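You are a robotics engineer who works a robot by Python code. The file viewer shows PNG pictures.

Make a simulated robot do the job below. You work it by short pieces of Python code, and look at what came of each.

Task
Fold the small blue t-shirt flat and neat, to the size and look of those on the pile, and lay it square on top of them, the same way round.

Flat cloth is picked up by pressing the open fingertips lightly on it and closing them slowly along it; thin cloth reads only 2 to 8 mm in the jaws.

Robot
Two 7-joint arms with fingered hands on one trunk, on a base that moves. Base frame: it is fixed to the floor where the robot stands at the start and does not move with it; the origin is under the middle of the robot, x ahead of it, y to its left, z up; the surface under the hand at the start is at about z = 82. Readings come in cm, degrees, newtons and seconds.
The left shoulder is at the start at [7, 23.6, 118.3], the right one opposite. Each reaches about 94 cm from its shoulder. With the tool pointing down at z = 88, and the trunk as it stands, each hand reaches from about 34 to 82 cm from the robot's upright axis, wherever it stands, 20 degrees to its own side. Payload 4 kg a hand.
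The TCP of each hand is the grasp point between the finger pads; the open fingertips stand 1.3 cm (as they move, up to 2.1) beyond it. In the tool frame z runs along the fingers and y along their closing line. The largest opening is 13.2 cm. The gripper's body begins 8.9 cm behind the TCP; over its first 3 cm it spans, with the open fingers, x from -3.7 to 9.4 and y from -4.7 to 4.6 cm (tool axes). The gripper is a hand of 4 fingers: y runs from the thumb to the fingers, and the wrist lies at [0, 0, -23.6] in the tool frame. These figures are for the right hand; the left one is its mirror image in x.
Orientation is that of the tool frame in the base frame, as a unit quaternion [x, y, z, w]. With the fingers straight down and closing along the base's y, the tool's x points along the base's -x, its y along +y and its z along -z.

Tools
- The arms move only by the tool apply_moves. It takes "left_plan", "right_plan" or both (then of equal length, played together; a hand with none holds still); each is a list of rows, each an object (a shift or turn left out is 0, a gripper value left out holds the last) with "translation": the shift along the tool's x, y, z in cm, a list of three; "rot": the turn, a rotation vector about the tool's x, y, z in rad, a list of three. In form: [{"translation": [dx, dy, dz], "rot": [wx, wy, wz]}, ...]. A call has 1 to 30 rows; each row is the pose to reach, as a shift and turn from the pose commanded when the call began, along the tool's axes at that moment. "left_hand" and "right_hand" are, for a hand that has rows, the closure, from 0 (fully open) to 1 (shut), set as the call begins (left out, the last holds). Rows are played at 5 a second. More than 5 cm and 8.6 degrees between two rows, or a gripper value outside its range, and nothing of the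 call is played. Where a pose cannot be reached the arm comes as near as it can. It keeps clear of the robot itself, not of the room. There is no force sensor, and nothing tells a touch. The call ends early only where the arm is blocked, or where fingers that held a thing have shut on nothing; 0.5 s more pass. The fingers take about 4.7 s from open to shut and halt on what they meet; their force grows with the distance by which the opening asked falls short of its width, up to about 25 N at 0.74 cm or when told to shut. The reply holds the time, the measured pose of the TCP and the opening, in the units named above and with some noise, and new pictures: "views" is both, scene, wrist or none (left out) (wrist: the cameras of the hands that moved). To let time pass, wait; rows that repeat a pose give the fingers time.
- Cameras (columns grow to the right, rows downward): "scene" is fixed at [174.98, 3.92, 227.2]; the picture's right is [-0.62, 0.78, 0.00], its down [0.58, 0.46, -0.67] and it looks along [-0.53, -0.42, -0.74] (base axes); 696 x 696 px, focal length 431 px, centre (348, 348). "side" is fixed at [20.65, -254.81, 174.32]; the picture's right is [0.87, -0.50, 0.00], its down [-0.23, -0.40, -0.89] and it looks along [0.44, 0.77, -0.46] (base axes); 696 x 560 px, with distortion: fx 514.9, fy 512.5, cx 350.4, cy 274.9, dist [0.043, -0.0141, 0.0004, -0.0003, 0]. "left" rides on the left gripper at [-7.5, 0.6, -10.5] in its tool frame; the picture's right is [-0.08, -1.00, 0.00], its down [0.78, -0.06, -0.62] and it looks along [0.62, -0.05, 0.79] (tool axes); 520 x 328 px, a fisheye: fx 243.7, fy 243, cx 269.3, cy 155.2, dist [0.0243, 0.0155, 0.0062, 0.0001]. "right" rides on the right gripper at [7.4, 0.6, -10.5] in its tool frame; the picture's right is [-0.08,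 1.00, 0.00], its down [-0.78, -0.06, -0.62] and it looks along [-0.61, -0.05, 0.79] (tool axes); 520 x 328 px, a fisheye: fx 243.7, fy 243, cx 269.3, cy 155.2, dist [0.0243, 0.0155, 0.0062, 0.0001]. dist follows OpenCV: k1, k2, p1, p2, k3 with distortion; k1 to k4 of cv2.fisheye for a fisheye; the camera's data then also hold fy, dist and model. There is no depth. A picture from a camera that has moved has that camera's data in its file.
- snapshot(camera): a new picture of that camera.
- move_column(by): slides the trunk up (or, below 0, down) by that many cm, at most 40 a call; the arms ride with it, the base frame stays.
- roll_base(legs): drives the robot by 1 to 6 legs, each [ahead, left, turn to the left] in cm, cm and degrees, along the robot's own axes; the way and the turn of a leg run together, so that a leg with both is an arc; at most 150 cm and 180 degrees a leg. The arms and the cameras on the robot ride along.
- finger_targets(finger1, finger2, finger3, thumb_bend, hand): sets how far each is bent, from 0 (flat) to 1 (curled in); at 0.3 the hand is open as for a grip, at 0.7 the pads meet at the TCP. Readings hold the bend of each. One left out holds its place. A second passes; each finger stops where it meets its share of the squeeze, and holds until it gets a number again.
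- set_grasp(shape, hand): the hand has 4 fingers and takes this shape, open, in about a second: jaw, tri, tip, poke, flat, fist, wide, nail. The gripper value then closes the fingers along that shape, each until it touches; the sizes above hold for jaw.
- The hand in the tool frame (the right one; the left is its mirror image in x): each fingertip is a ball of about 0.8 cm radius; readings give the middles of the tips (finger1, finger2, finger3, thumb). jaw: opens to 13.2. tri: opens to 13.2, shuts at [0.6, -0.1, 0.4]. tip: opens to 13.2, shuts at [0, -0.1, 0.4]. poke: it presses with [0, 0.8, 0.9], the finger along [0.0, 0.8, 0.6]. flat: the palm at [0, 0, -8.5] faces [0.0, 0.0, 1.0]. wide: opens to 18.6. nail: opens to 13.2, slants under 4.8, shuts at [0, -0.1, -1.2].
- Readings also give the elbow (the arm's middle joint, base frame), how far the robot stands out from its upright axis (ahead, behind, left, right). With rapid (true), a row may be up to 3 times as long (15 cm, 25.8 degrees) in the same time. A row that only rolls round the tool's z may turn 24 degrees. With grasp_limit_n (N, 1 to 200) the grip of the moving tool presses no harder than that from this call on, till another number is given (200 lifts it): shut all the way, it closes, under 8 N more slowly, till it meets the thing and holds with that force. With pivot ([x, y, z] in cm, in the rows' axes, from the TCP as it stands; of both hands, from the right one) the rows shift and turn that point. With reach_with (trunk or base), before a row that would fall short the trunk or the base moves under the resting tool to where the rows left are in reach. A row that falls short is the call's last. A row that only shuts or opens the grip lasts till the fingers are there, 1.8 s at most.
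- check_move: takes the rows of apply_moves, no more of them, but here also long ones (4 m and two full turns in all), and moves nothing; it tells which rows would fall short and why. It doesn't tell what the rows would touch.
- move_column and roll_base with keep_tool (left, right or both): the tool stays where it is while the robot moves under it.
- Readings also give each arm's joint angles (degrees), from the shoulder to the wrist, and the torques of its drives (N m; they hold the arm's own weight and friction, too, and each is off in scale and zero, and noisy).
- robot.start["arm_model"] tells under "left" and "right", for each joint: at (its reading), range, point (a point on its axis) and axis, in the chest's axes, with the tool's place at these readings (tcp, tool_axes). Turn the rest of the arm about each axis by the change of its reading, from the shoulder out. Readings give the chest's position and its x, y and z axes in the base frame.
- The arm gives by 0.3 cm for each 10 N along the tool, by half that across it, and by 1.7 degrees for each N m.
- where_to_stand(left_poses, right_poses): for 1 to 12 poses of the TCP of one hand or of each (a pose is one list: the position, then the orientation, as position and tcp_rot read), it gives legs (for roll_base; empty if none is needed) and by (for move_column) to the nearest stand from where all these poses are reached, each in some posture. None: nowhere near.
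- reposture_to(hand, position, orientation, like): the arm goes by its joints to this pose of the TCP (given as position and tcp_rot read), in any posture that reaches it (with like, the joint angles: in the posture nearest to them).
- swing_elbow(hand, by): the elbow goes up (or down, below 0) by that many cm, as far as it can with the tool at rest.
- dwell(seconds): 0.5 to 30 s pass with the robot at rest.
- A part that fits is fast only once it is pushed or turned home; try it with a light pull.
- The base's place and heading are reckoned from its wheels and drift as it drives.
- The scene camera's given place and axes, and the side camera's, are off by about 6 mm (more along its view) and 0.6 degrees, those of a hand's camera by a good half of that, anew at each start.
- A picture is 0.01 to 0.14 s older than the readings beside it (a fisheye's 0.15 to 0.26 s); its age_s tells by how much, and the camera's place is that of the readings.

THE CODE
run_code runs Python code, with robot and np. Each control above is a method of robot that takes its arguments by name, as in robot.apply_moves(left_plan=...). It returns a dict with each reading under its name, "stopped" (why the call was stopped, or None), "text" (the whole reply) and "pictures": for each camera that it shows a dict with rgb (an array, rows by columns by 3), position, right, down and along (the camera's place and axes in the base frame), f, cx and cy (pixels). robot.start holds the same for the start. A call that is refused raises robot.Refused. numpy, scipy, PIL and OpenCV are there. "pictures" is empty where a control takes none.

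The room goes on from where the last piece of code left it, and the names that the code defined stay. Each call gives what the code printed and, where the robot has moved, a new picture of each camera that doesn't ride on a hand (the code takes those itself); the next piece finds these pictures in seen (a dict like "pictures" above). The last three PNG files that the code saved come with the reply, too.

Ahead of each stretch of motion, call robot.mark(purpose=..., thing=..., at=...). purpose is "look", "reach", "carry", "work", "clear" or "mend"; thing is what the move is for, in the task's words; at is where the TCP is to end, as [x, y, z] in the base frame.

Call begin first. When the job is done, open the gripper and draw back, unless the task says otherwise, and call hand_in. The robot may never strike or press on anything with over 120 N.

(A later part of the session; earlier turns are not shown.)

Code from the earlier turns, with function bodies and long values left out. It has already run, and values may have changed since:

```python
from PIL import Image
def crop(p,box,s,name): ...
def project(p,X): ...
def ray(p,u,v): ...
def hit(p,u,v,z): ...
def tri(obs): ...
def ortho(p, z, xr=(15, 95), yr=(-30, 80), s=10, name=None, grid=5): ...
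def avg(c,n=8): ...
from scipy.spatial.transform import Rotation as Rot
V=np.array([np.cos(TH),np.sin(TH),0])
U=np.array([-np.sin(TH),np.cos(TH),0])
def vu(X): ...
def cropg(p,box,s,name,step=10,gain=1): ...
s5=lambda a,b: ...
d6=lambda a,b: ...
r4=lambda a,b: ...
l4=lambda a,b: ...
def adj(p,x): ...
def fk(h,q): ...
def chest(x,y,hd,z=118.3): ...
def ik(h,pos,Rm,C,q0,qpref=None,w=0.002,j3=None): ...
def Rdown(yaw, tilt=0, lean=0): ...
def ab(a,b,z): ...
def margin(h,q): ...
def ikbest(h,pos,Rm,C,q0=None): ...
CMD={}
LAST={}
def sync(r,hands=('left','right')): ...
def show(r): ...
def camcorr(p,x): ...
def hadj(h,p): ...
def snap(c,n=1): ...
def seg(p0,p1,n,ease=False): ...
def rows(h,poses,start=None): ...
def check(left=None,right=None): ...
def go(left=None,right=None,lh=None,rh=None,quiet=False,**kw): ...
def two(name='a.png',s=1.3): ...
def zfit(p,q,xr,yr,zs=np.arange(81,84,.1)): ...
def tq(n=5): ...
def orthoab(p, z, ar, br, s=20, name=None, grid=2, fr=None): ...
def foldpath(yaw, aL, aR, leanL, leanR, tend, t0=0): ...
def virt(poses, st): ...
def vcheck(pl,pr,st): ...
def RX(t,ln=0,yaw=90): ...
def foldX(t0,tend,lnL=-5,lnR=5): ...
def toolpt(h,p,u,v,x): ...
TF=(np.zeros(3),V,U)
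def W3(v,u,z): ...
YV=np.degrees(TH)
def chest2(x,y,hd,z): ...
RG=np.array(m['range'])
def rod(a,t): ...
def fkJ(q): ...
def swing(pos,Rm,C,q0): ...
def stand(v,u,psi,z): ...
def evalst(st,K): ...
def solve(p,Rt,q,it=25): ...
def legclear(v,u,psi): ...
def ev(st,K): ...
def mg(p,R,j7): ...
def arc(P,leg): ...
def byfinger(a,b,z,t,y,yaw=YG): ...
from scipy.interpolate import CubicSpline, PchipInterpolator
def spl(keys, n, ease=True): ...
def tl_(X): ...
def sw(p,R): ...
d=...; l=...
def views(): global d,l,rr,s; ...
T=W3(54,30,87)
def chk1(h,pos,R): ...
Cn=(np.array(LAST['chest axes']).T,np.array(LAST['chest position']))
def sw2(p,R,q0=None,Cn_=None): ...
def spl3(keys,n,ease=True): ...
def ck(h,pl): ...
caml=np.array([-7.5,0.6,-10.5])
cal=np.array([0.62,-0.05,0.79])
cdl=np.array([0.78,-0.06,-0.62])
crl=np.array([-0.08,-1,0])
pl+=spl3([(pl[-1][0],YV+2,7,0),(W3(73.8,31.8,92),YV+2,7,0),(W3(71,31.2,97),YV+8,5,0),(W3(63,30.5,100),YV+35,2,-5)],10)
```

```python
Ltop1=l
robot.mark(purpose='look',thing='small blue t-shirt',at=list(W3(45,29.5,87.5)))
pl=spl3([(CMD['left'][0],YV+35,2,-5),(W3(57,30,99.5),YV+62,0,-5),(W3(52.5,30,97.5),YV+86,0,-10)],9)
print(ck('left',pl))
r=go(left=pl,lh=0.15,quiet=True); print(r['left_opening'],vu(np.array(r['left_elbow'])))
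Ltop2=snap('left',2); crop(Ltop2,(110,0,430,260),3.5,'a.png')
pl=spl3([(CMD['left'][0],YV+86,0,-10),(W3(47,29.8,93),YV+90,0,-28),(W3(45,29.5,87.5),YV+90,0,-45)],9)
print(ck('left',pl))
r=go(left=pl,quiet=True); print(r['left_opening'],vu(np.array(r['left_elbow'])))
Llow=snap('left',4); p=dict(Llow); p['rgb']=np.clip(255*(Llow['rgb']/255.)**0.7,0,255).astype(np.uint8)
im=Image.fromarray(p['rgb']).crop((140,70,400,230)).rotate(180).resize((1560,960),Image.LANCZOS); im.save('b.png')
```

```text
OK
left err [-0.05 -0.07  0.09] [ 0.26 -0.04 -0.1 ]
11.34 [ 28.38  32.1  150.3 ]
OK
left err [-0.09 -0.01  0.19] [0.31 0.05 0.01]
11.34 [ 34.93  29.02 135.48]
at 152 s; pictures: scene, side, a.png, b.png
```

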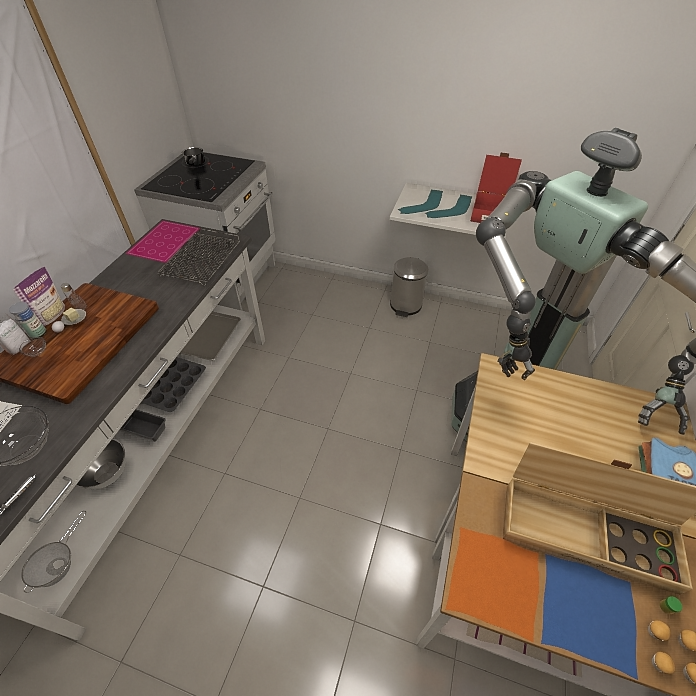

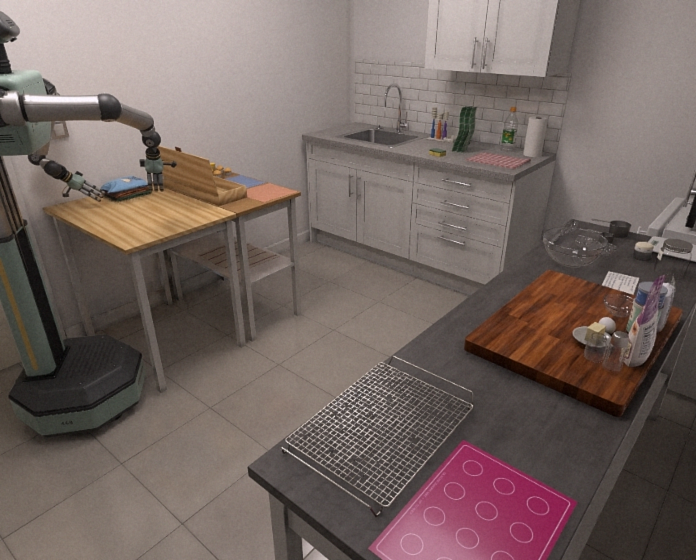

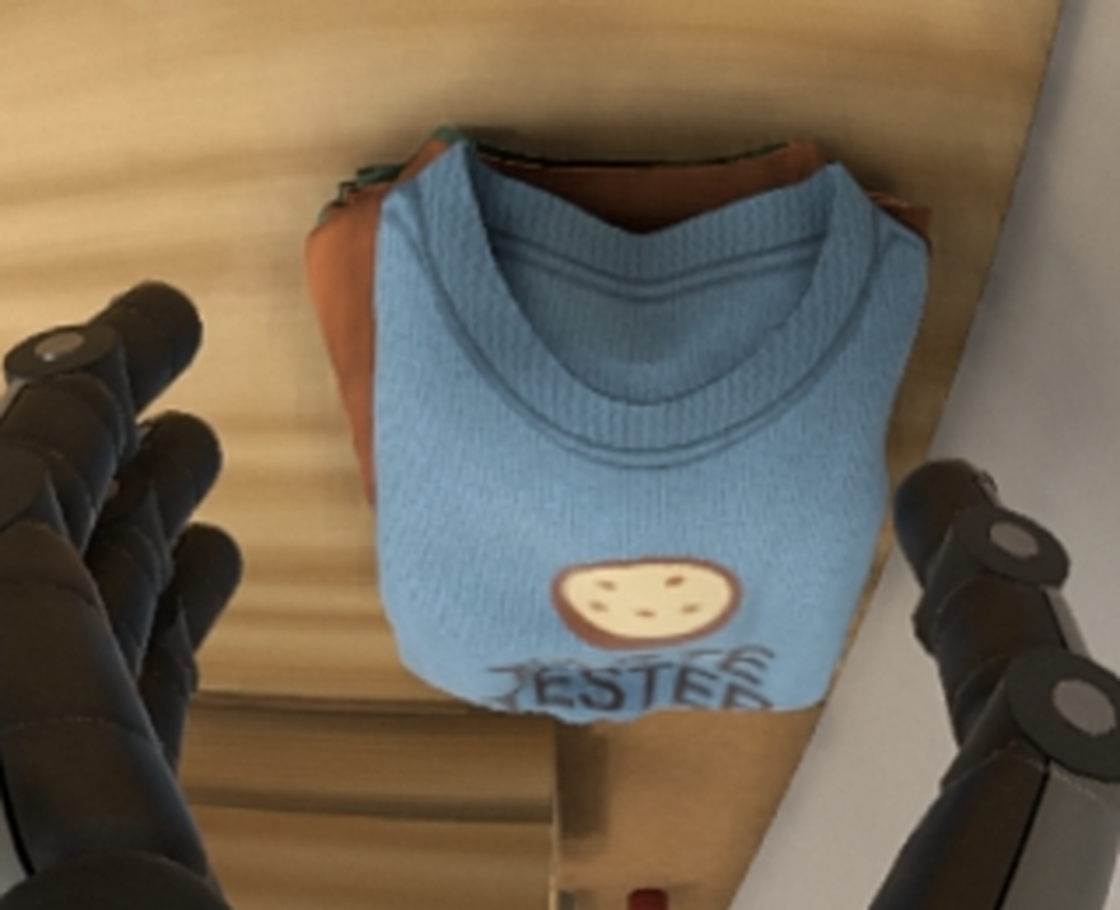

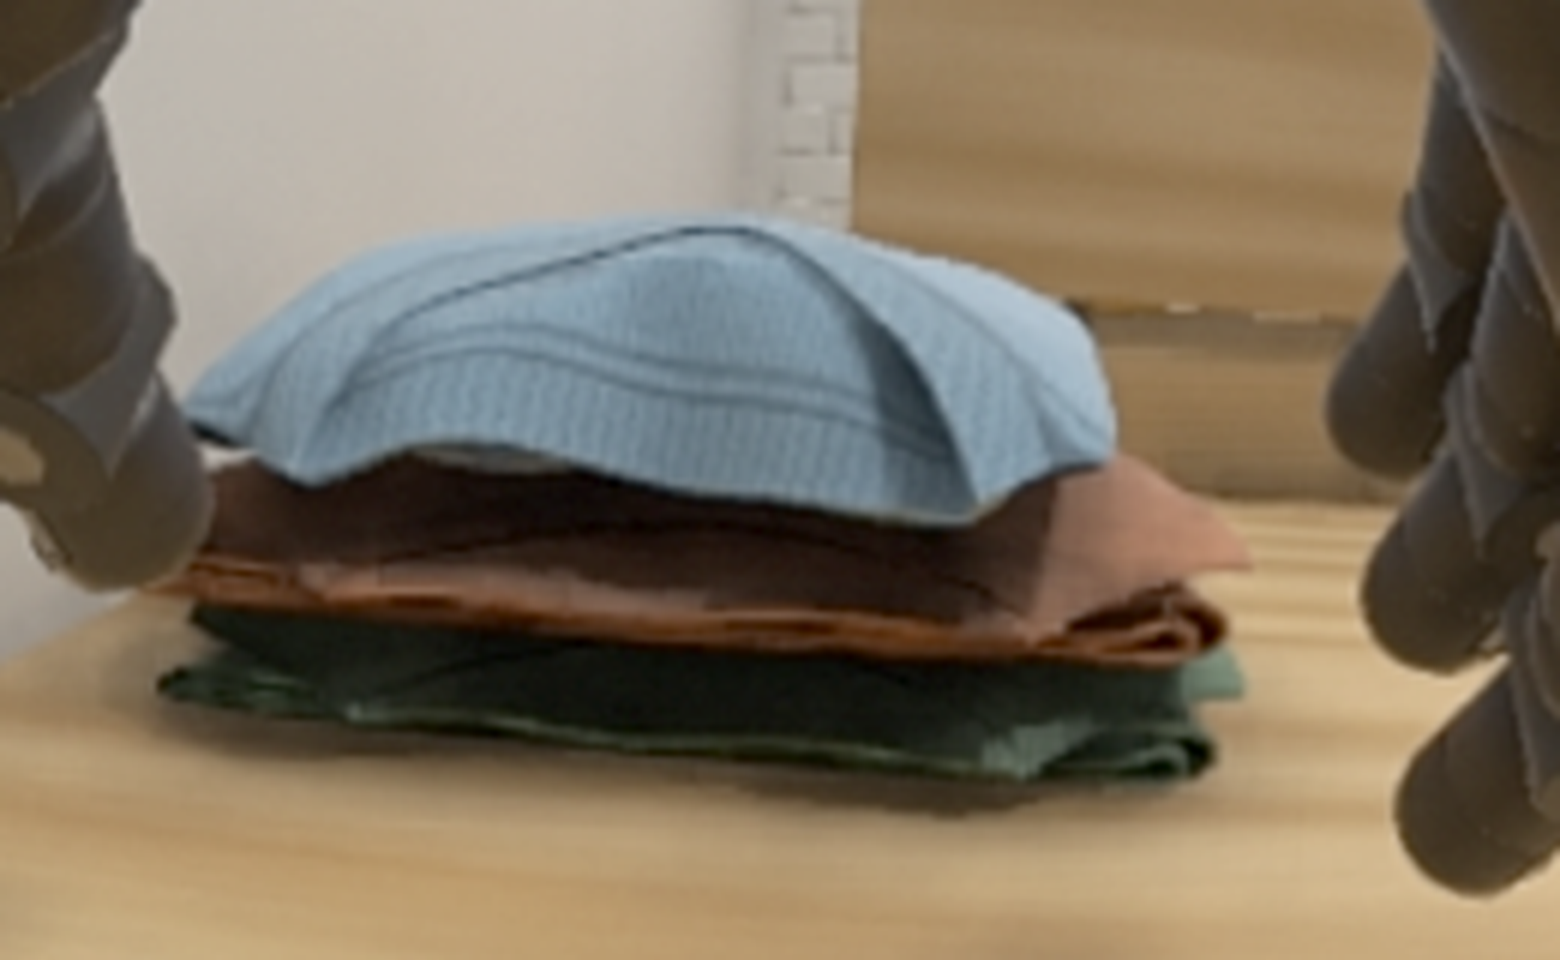

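```python
from scipy.ndimage import gaussian_filter, uniform_filter
def gray(p): 
    g=p['rgb'].astype(np.float32).mean(2); return g
def heightmap(pa,pb,vr=(48,77),ur=(19,43),zs=np.arange(85,93,0.2),s=8,win=1.2):
    sc=[]
    for z in zs:
        ims=[]
        for p in (pa,pb):
            im=orthoab(p,z,vr,ur,s,None,0,TF).astype(np.float32).mean(2)
            im=gaussian_filter(im,1.0)-gaussian_filter(im,6); ims.append(im)
        a,b=ims; w=win*s
        sc.append(gaussian_filter(a*b,w)/np.sqrt(gaussian_filter(a*a,w)*gaussian_filter(b*b,w)+1e-6))
    sc=np.array(sc); return zs[sc.argmax(0)],sc.max(0)
H,Q=heightmap(Ltop1,Ltop2)
print('   u',*[f'{u:5d}' for u in range(40,21,-2)])
for v in range(74,50,-2): print(f'{v:4d}',*[ (f'{H[int((77-v)*8),int((43-u)*8)]:5.1f}' if Q[int((77-v)*8),int((43-u)*8)]>0.5 else '    .') for u in range(40,21,-2)])
cropg(Ltop2,(180,20,400,220),5,'a.png')
p=dict(Llow); p['rgb']=np.clip(255*(Llow['rgb']/255.)**0.55,0,255).astype(np.uint8)
cropg(p,(180,90,390,205),7,'b.png')
```

```text
u    40    38    36    34    32    30    28    26    24    22
  74     .     .     .     .     .     .     .     .     .     .
  72     .     .  89.2  89.0  89.6  89.6  89.6     .  92.8  92.8
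  70     .  89.2  89.2  88.6     .  89.6     .     .  88.0  87.2
  68  89.0  89.4     .     .  90.0  90.0  90.2  90.2  88.0  90.6
  66     .     .  90.0  90.0  90.0  90.0  90.2     .  88.2     .
  64     .     .  90.2  90.2  90.4  90.2  90.0     .     .     .
  62     .     .     .  90.6  90.6  90.4     .     .     .     .
  60     .     .     .     .  90.6  90.6     .     .     .     .
  58     .     .     .     .     .  90.4     .  88.0     .     .
  56     .     .     .     .     .     .  88.6  88.0  87.8     .
  54     .     .     .     .     .  88.6  88.4  88.0  87.8     .
  52     .     .     .     .     .     .     .     .     .     .
at 152 s; pictures: a.png, b.png
```

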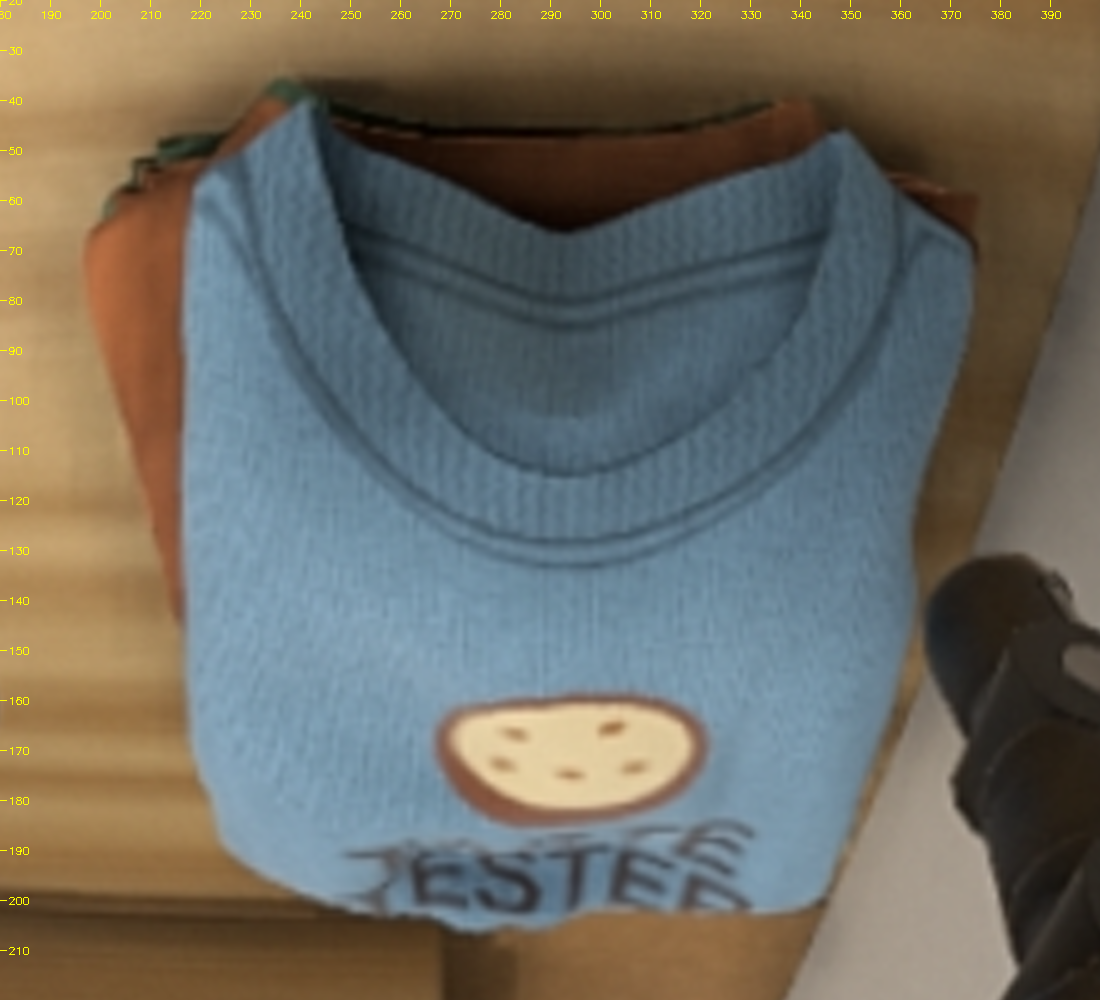

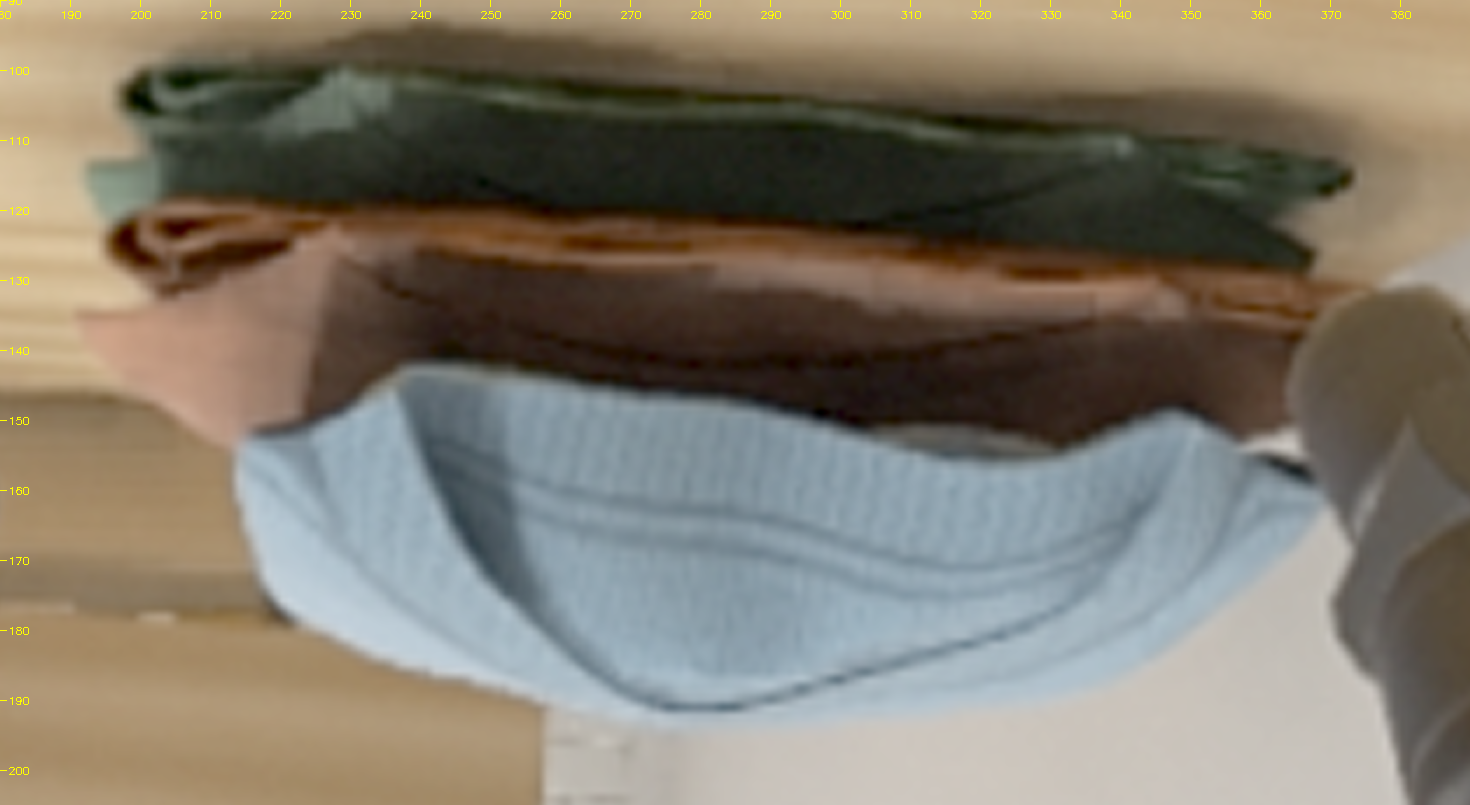

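```python
print(vu(hit(Llow,318,150.5,85.8)))
robot.mark(purpose='look',thing='small blue t-shirt',at=list(W3(48,30,86.4)))
pl=spl3([(CMD['left'][0],YV+90,0,-45),(W3(48,30,86.4),YV+90,0,-54.5)],4)
print(ck('left',pl))
if ck('left',pl)=='OK':
    r=go(left=pl,quiet=True); print(r['left_opening'],vu(np.array(r['left_elbow'])))
    Llow2=snap('left',8); p=dict(Llow2); p['rgb']=np.clip(255*(Llow2['rgb']/255.)**0.55,0,255).astype(np.uint8)
    im=Image.fromarray(p['rgb']).crop((160,90,400,220)).rotate(180).resize((1560,845),Image.LANCZOS); im.save('b.png'); print(vu(Llow2['position']))
```

```text
[58.41 35.43 85.8 ]
OK
left err [-0.12 -0.06  0.18] [-0.18 -0.01  0.02]
11.34 [ 31.93  28.95 131.49]
[35.1  29.43 86.62]
at 153 s; pictures: scene, side, b.png
```

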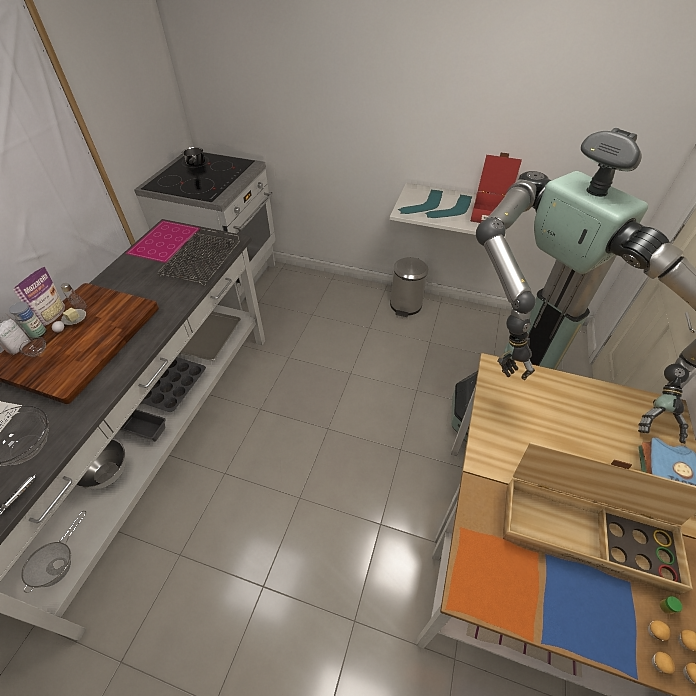

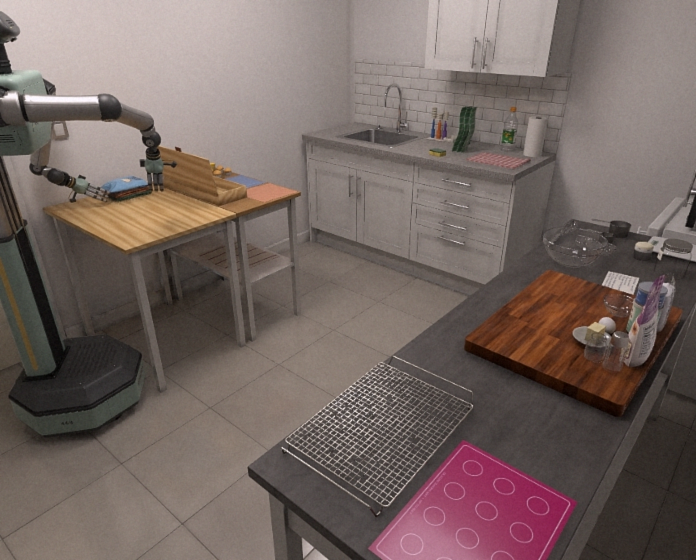

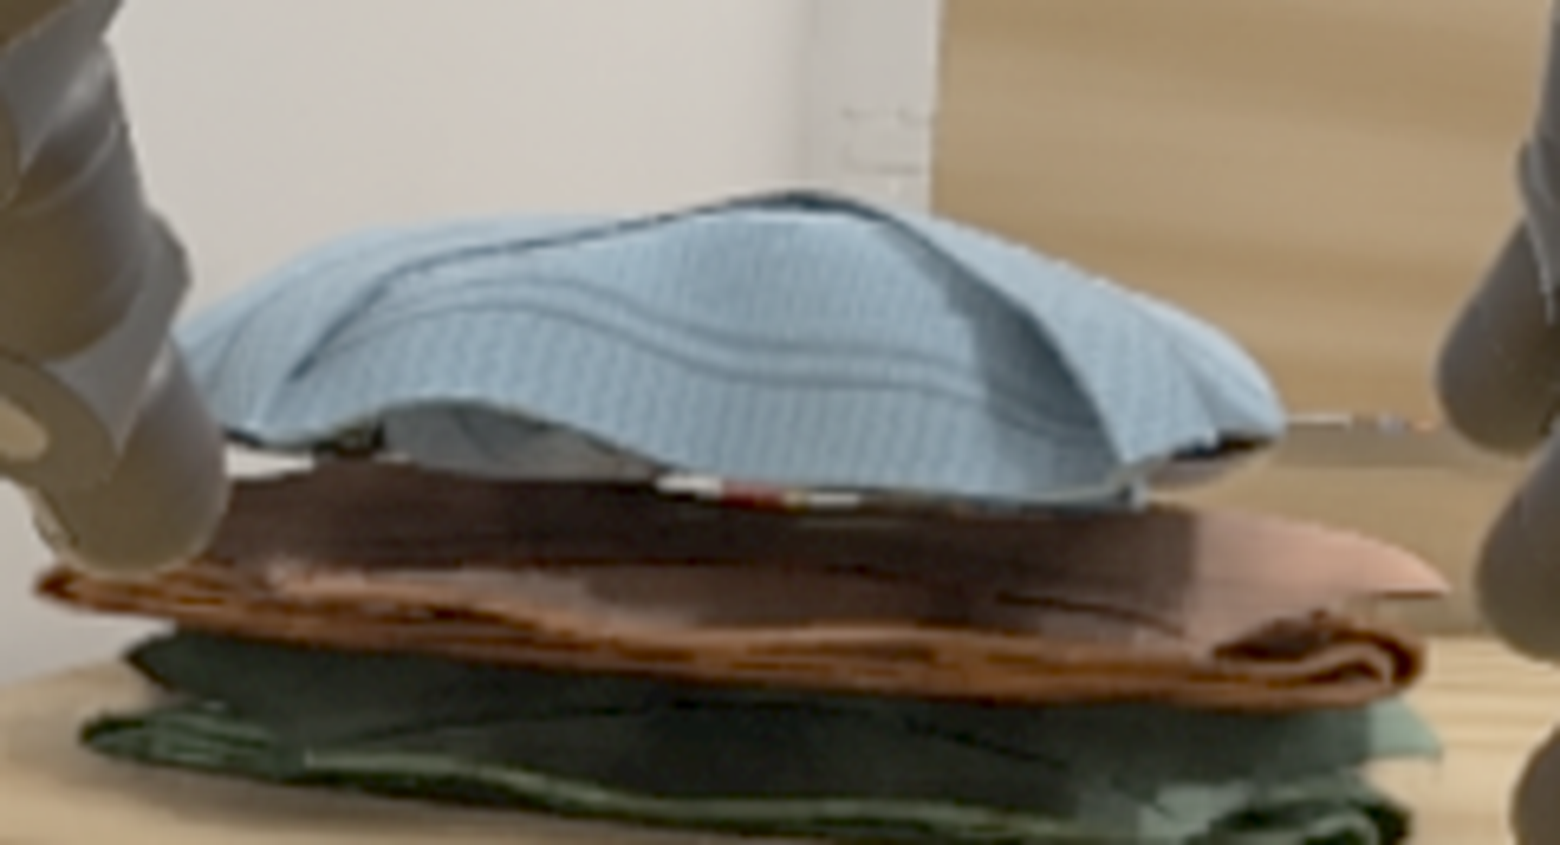

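```python
print({k:v for k,v in LAST.items() if 'chest' in k}, LAST['left_joint angles'])
def anyik(p,R,z):
    C=(Cn[0],np.array([Cn[1][0],Cn[1][1],z])); Rc,tc=C; pp=Rc.T@(p-tc);Rt=Rc.T@R
    out=[]
    for q0 in ([60,90,-90,80,-50,15,90],[100,45,-122,100,-65,0,90],[20,90,-120,100,30,-30,90]):
        q,ps,J,ok=solve(pp,Rt,np.array(q0,float),80)
        if not ok: continue
        for sg in(1,-1):
            qq=q.copy();JJ=J;p2=ps;prev=None
            for k in range(22):
                mg=np.minimum(qq-RG[:,0],RG[:,1]-qq).min()
                out.append((mg,vu(Rc@p2[3]+tc),qq.copy()))
                n=np.linalg.svd(JJ)[2][-1]
                n=n*(sg*np.sign(n[0]+1e-9) if prev is None else np.sign(n@prev));prev=n
                qq,p2,JJ,ok=solve(pp,Rt,qq+7*n,5)
                if not ok: break
        break
    if not out: return '  -- '
    b=max(out,key=lambda x:x[0]); return f'{b[0]:4.0f} '
for (v,z,t) in [(72,87.8,14),(72,87.8,8),(74,88,5),(64,103,0),(57,109,0),(57,109,-20),(40,107,0),(40,107,-20),(20,105,0),(20,105,20),(18,89,0),(18,89,25),(30,87.5,25),(46,88,25),(60,91,20)]:
    print((v,z,t),*[anyik(W3(v,31.5,z),Rdown(YV+182,t),h) for h in (122,126,130,134,138,144)])
```

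```text
{'chest position': [5.58, -14.48, 144.21], 'chest axes': [[0.9534, -0.3016, -0.0017], [0.3016, 0.9534, -0.0027], [0.0024, 0.0021, 1.0]]} [-37.3, 68.8, -72.4, 79.8, 74.7, -26.6, 10.7]
(72, 87.8, 14)  -17   -12    -6    -2    --    -- 
(72, 87.8, 8)   -4     3     8    10     9    -- 
(74, 88, 5)   -4     3     8     9     9    -- 
(64, 103, 0)   19    23    26    30    34    40 
(57, 109, 0)   11    14    17    19    22    28 
(57, 109, -20)    8     9    10    11    11    17 
(40, 107, 0)   -6    -4    -3     3     9    16 
(40, 107, -20)  -12    -3     6    13    16    20 
(20, 105, 0)   -6     4     7    10    12    16 
(20, 105, 20)   -6     2    10    12    14    18 
(18, 89, 0)   12    15    18    22    27    -7 
(18, 89, 25)   15    17    21    25    30    38 
(30, 87.5, 25)   15    22    28    35    40    46 
(46, 88, 25)   27    31    37    41    44    36 
(60, 91, 20)   12   -15    -4     5    14    23
at 153 s; pictures: none, as the robot has not moved
```

```python
crop(Llow,(0,0,520,328),2.5,'a.png'); cropg(Ltop2,(150,150,400,328),5,'b.png'); cropg(d,(140,130,260,215),9,'c.png',gain=1.3)
for nm,p in (('low',Llow),('top2',Ltop2),('top1',Ltop1),('side',d)): print(nm,project(p,W3(82.4,27,107.7)),project(p,W3(82.4,-23,107.7)))
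```

```text
low [243.97 267.64] [ 53.16 236.4 ]
top2 [247.48 342.68] [  8.63 284.23]
top1 [405.39 316.2 ] [188.15 345.43]
side [154.03 144.13] [207.81 159.34]
at 153 s; pictures: a.png, b.png, c.png
```

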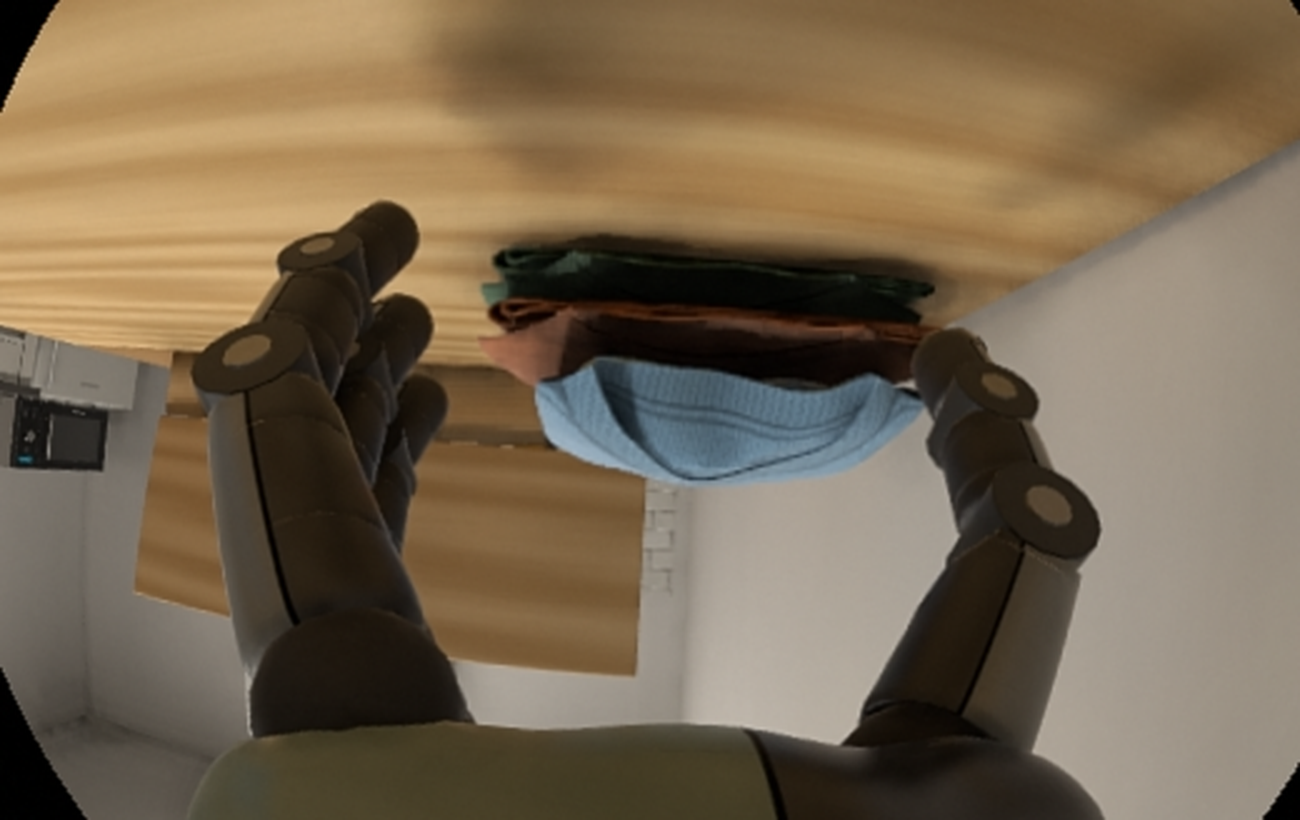

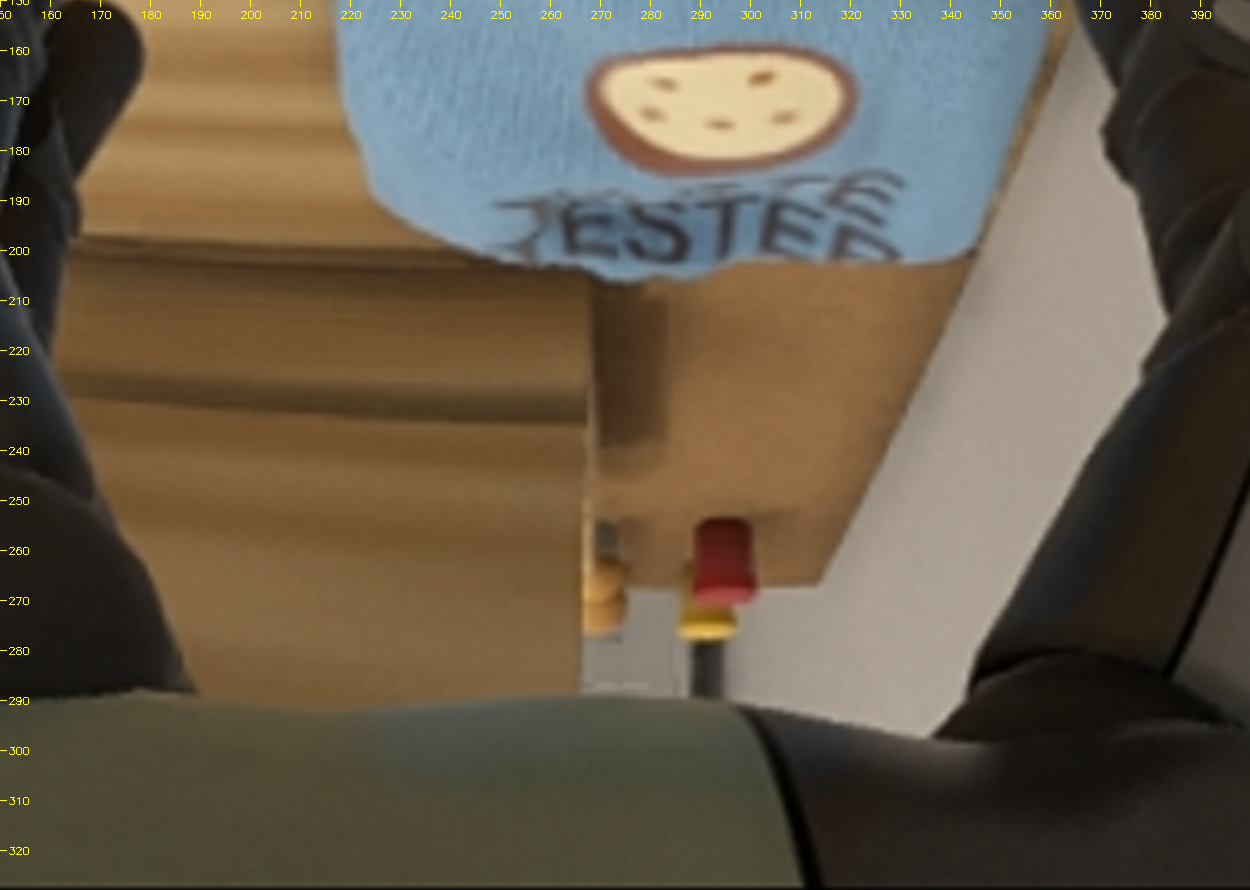

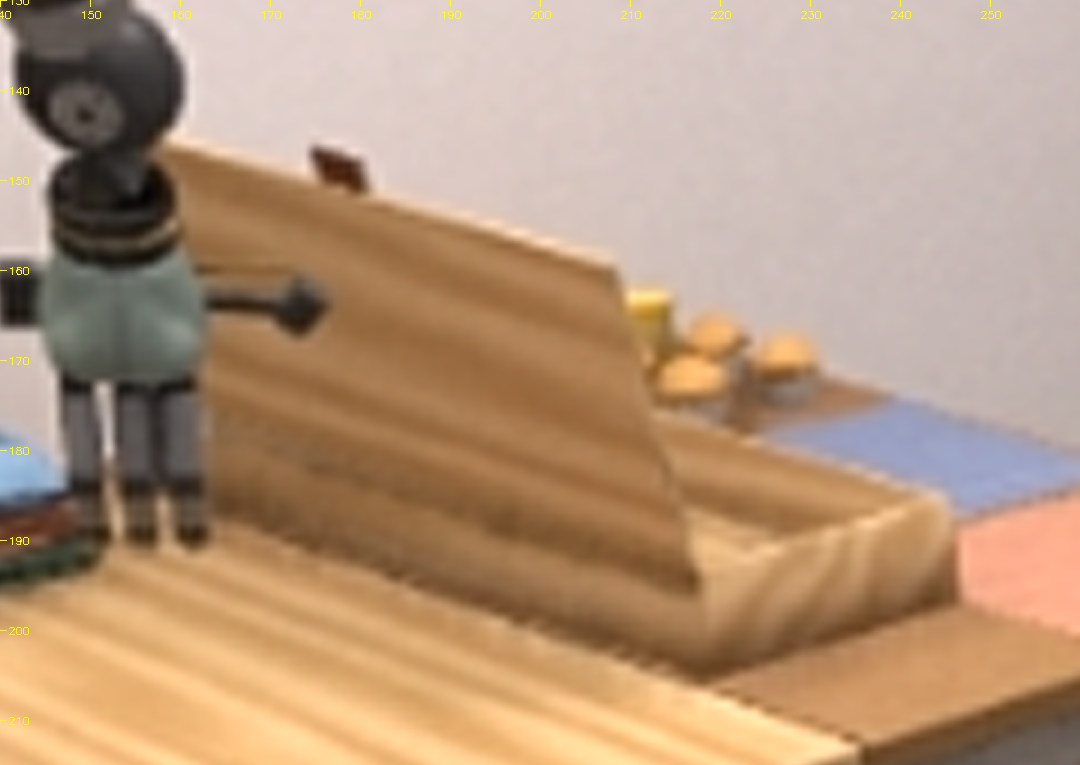

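```python
YR=YV+182
app=spl3([(CMD['left'][0],YV+90,0,-54.5),(W3(46.5,30,92),YV+92,0,-38),(W3(52,30,99),YV+112,0,-12),(W3(62,31,102),YV+155,0,0),(W3(70.5,31.5,101.5),YR,3,0)],24)
print('approach',ck('left',app))
def up(pl,dz): return [(p+[0,0,dz],R) for p,R in pl]
def ckl(pl):
    t=robot.check_move(left_plan=rows('left',pl))['text']; return 'OK' if 'every row is in reach' in t else t[:420].replace('\n',' ')
K=[(72,87.6,8),(71,95,4),(64,104,-3),(57,109,-12),(40,107.5,-12),(28,106,0),(19,104,8),(18,89,20),(30,87.5,25),(46,88,25),(52,91.5,20),(62,91,12),(71.5,89,5),(74,89,3)]
for dz in (6,8,10):
    base_=[app[i] for i in (3,7,11,15,19,23)]
    pl=base_+[(W3(v,31.5,z+dz),Rdown(YR,t)) for v,z,t in K]
    print(dz,ckl(pl))
```

```text
approach OK
6 left hand would fall short: row 7, 8 (row 7: joint 1 at its end (1 is at the shoulder); short by 5.5 cm and 4.0 degrees; another posture of the arm reaches the last pose; with reach_with the robot looks for a place from which the rows are in reach) left fingertips at the last pose, as now bent (base frame): [[65.7, 54.8, 94.2], [64.9, 57.0, 94.2], [64.0, 59.1, 94.3], [52.8, 52.1, 95.1]]
8 left hand would fall short: row 7, 8 (row 7: joint 1 at its end (1 is at the shoulder); short by 3.8 cm and 4.0 degrees; another posture of the arm reaches the last pose; with reach_with the robot looks for a place from which the rows are in reach) left fingertips at the last pose, as now bent (base frame): [[65.7, 54.8, 96.2], [64.9, 57.0, 96.2], [64.0, 59.1, 96.3], [52.8, 52.1, 97.1]]
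10 left hand would fall short: row 7, 19, 20 (row 7: joint 1 at its end (1 is at the shoulder); short by 2.3 cm and 3.0 degrees; another posture of the arm reaches the last pose; with reach_with the robot looks for a place from which the rows are in reach) left fingertips at the last pose, as now bent (base frame): [[65.7, 54.8, 98.2], [64.9, 57.0, 98.2], [64.0, 59.1, 98.4], [52.8, 52.1, 99.1]]
at 153 s; pictures: scene, side
```

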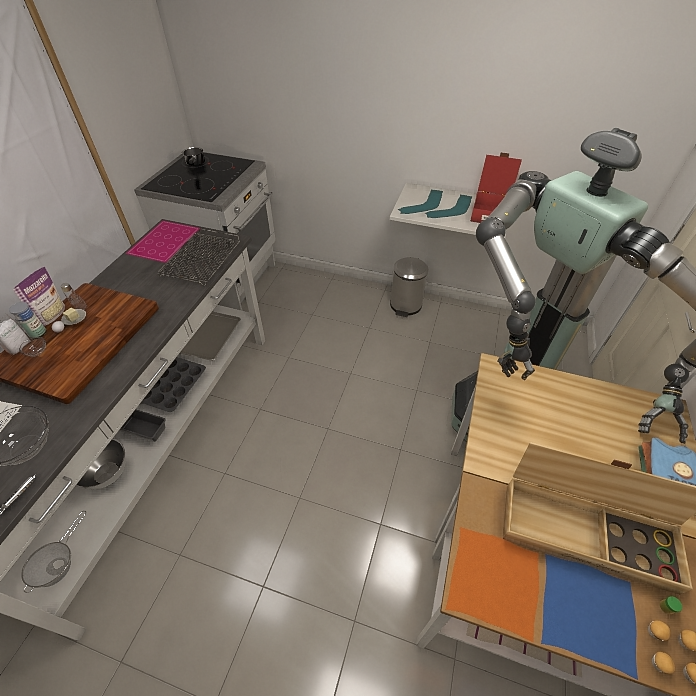

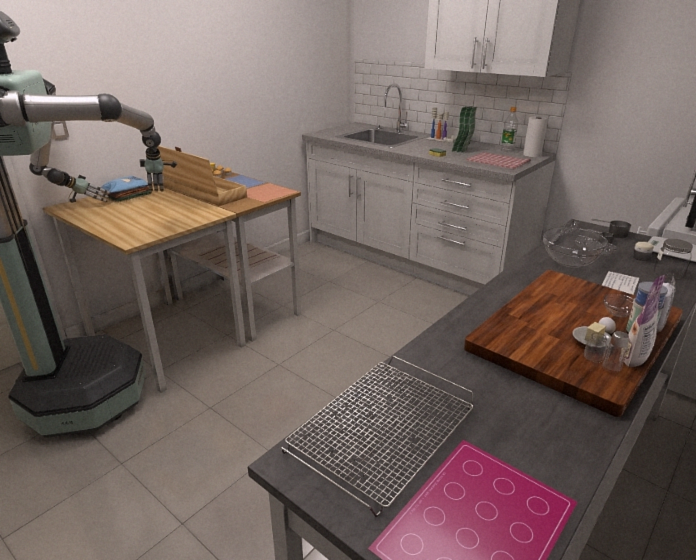

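```python
def ckl2(pl):
    t=robot.check_move(left_plan=rows('left',pl))['text']; return 'OK' if 'every row is in reach' in t else t[:130].replace('\n',' ')
routes={
'a':[(W3(46.5,30,92),YV+92,0,-38),(W3(50,30,98),YV+90,0,-5),(W3(58,30,100),YV+100,0,3),(W3(66,31,101),YV+140,0,3),(W3(70.5,31.5,101.5),YR,3,0)],
'b':[(W3(46.5,30,92),YV+90,0,-35),(W3(52,30,98),YV+80,0,-5),(W3(62,30,99),YV+90,0,3),(W3(68,31,100),YV+130,0,3),(W3(70.5,31.5,101.5),YR,3,0)],
'c':[(W3(46,29,92),YV+95,0,-35),(W3(47,26,98),YV+120,0,0),(W3(54,26,100),YV+160,5,0),(W3(64,29,101),YR,5,0),(W3(70.5,31.5,101.5),YR,3,0)],
'd':[(W3(46,30,92),YV+95,0,-35),(W3(48,30,98),YV+120,-8,0),(W3(56,30,100),YV+160,0,8),(W3(64,31,101),YR,3,5),(W3(70.5,31.5,101.5),YR,3,0)],
}
for nm,ks in routes.items():
    a_=spl3([(CMD['left'][0],YV+90,0,-54.5)]+ks,26)
    for dz in (8,):
        pl=[a_[i] for i in (2,5,8,11,13,15,17,19,22,25)]+[(W3(v,31.5,z+dz),Rdown(YR,t)) for v,z,t in K]
        print(nm,dz,ckl2(pl))
```

```text
a 8 left hand would fall short: row 11, 12 (row 11: joint 1 at its end (1 is at the shoulder); short by 3.8 cm and 4.0 degrees; anothe
b 8 left hand would fall short: row 11, 12 (row 11: joint 1 at its end (1 is at the shoulder); short by 3.8 cm and 4.0 degrees; anothe
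c 8 left hand would fall short: row 11, 12 (row 11: joint 1 at its end (1 is at the shoulder); short by 3.8 cm and 4.0 degrees; anothe
d 8 left hand would fall short: row 11, 12 (row 11: joint 1 at its end (1 is at the shoulder); short by 3.8 cm and 4.0 degrees; anothe
at 153 s; pictures: scene, side
```

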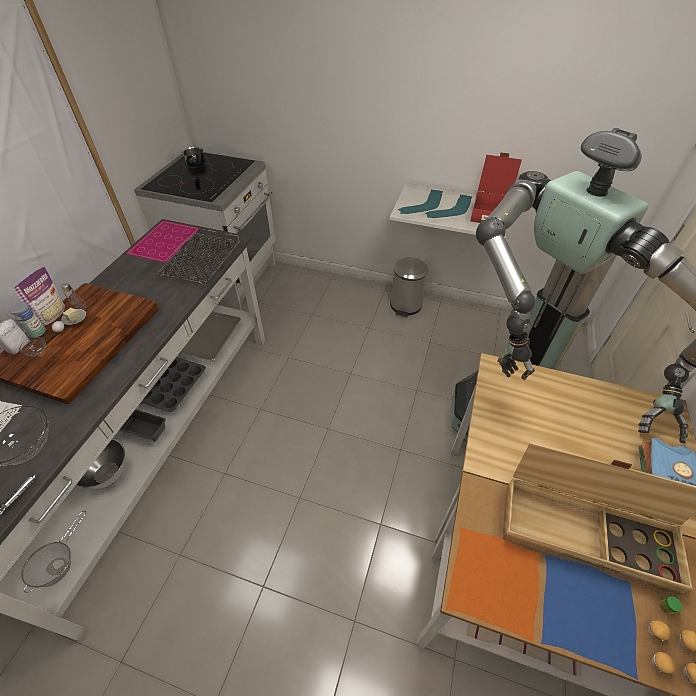

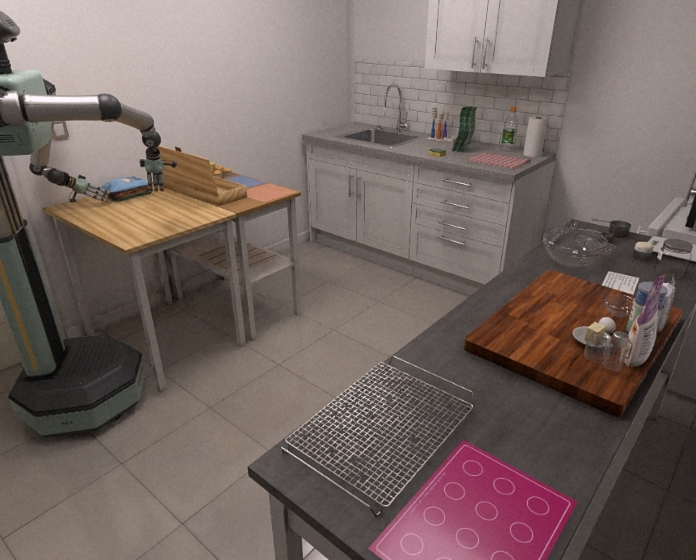

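```python
def Rl(yaw,a,b=0):
    # a: fingers slant toward +v, b: toward +u
    return Rot.from_rotvec(V*np.radians(b)).as_matrix()@Rot.from_rotvec(-U*np.radians(a)).as_matrix()@Rdown(yaw,0)
print(np.abs(Rl(YV+90,54.5)-CMD['left'][1]).max(), Rl(YV,0,20)[:,2]@U)
def spl4(keys,n,ease=True,w=.5):
    # keys: (v,u,z,yaw rel. table,a,b)
    P=np.array(keys,float)
    dd=np.r_[0,np.cumsum(np.linalg.norm(np.diff(P*[1,1,1,w,w,w],axis=0),axis=1))]
    f=PchipInterpolator(dd/dd[-1],P); out=[]
    for i in range(1,n+1):
        t=i/n
        if ease: t=0.6*t+0.4*(3*t*t-2*t**3)
        q=f(t); out.append((W3(*q[:3]),Rl(YV+q[3],q[4],q[5])))
    return out
routes={
'e':[(47,30,92,92,50,0),(52,30,96.5,110,45,0),(62,30.5,97,150,36,0),(70,31.3,97.5,178,18,0),(71,31.5,99,182,0,0)],
'f':[(47,29,92,92,50,0),(52,27,96.5,110,45,5),(62,27,97,150,33,8),(69,30,97.5,178,15,5),(71,31.5,99,182,0,0)],
'g':[(47,29,92,92,50,0),(52,27,96.5,110,40,12),(62,28,97,150,25,18),(69,30,97.5,178,10,10),(71,31.5,99,182,0,0)],
}
for nm,ks in routes.items():
    a_=spl4([(48,30,86.4,90,54.5,0)]+ks,24)
    for dz in (8,10):
        pl=[a_[i] for i in (2,5,8,11,13,15,17,19,21,23)]+[(W3(v,31.5,z+dz),Rdown(YR,t)) for v,z,t in K]
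        print(nm,dz,ckl2(pl))
```

```text
1.1102230246251565e-16 0.34202014332566877
e 8 left hand would fall short: row 11, 12 (row 11: joint 1 at its end (1 is at the shoulder); short by 2.6 cm and 7.0 degrees; anothe
e 10 left hand would fall short: row 11, 23, 24 (row 11: joint 1 at its end (1 is at the shoulder); short by 1.2 cm and 6.0 degrees; an
f 8 left hand would fall short: row 11, 12 (row 11: joint 1 at its end (1 is at the shoulder); short by 2.6 cm and 7.0 degrees; anothe
f 10 left hand would fall short: row 11, 23, 24 (row 11: joint 1 at its end (1 is at the shoulder); short by 1.2 cm and 6.0 degrees; an
g 8 left hand would fall short: row 11, 12 (row 11: joint 1 at its end (1 is at the shoulder); short by 2.6 cm and 7.0 degrees; anothe
g 10 left hand would fall short: row 11, 23, 24 (row 11: joint 1 at its end (1 is at the shoulder); short by 1.2 cm and 6.0 degrees; an
at 153 s; pictures: scene, side
```

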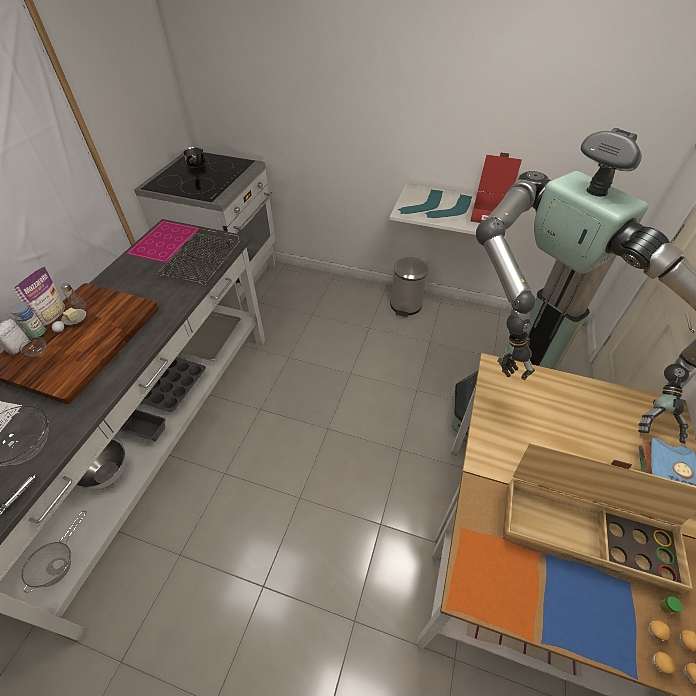

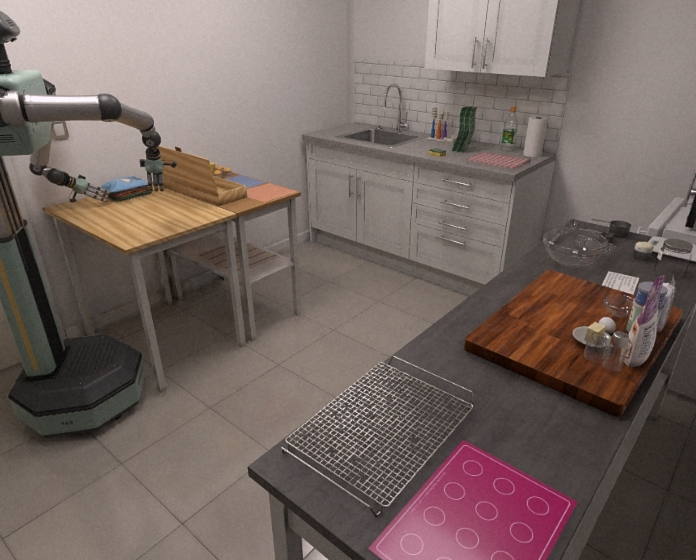

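```python
routes={
'h':[(46,24,90,92,45,0),(50,14,92,110,25,5),(60,15,96,150,10,5),(68,25,98.5,178,3,0),(71,31.5,99,182,0,0)],
'i':[(46,22,89,92,45,0),(52,8,90,110,25,10),(62,12,95,150,10,5),(68,24,98.5,178,3,0),(71,31.5,99,182,0,0)],
'j':[(46,26,89,92,45,0),(50,19,91,105,30,15),(60,18,95,140,15,15),(68,25,98,175,3,5),(71,31.5,99,182,0,0)],
'k':[(46,29,90,90,30,0),(46,28,91,95,5,0),(50,24,95,120,0,0),(62,25,98,165,0,0),(71,31.5,99,182,0,0)],
'l':[(45,29,88.5,90,30,0),(45,26,88.5,95,0,0),(49,20,92,120,-5,0),(62,23,97,165,-3,0),(71,31.5,99,182,0,0)],
}
RT={}
for nm,ks in routes.items():
    a_=spl4([(48,30,86.4,90,54.5,0)]+ks,26); RT[nm]=a_
    for dz in (9,):
        pl=[a_[i] for i in (1,3,5,7,9,11,13,15,17,19,22,25)]+[(W3(v,31.5,z+dz),Rdown(YR,t)) for v,z,t in K]
        print(nm,dz,ckl2(pl))
```

```text
h 9 left hand would fall short: row 13, 15, 16, 17, 18, 19, 20, 21, 22, 23, 24 (row 13: joint 4 at its end (1 is at the shoulder); sho
i 9 left hand would fall short: row 13, 17, 18, 19, 20, 21 (row 13: the arm can't take that pose from this posture; short by 1.8 cm an
j 9 left hand would fall short: row 13, 17, 18, 19, 20, 21 (row 13: the arm can't take that pose from this posture; short by 1.8 cm an
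k 9 left hand would fall short: row 13, 14 (row 13: joint 1 at its end (1 is at the shoulder); short by 1.8 cm and 7.0 degrees; anothe
l 9 left hand would fall short: row 13, 14 (row 13: joint 1 at its end (1 is at the shoulder); short by 1.8 cm and 6.0 degrees; anothe
at 153 s; pictures: scene, side
```

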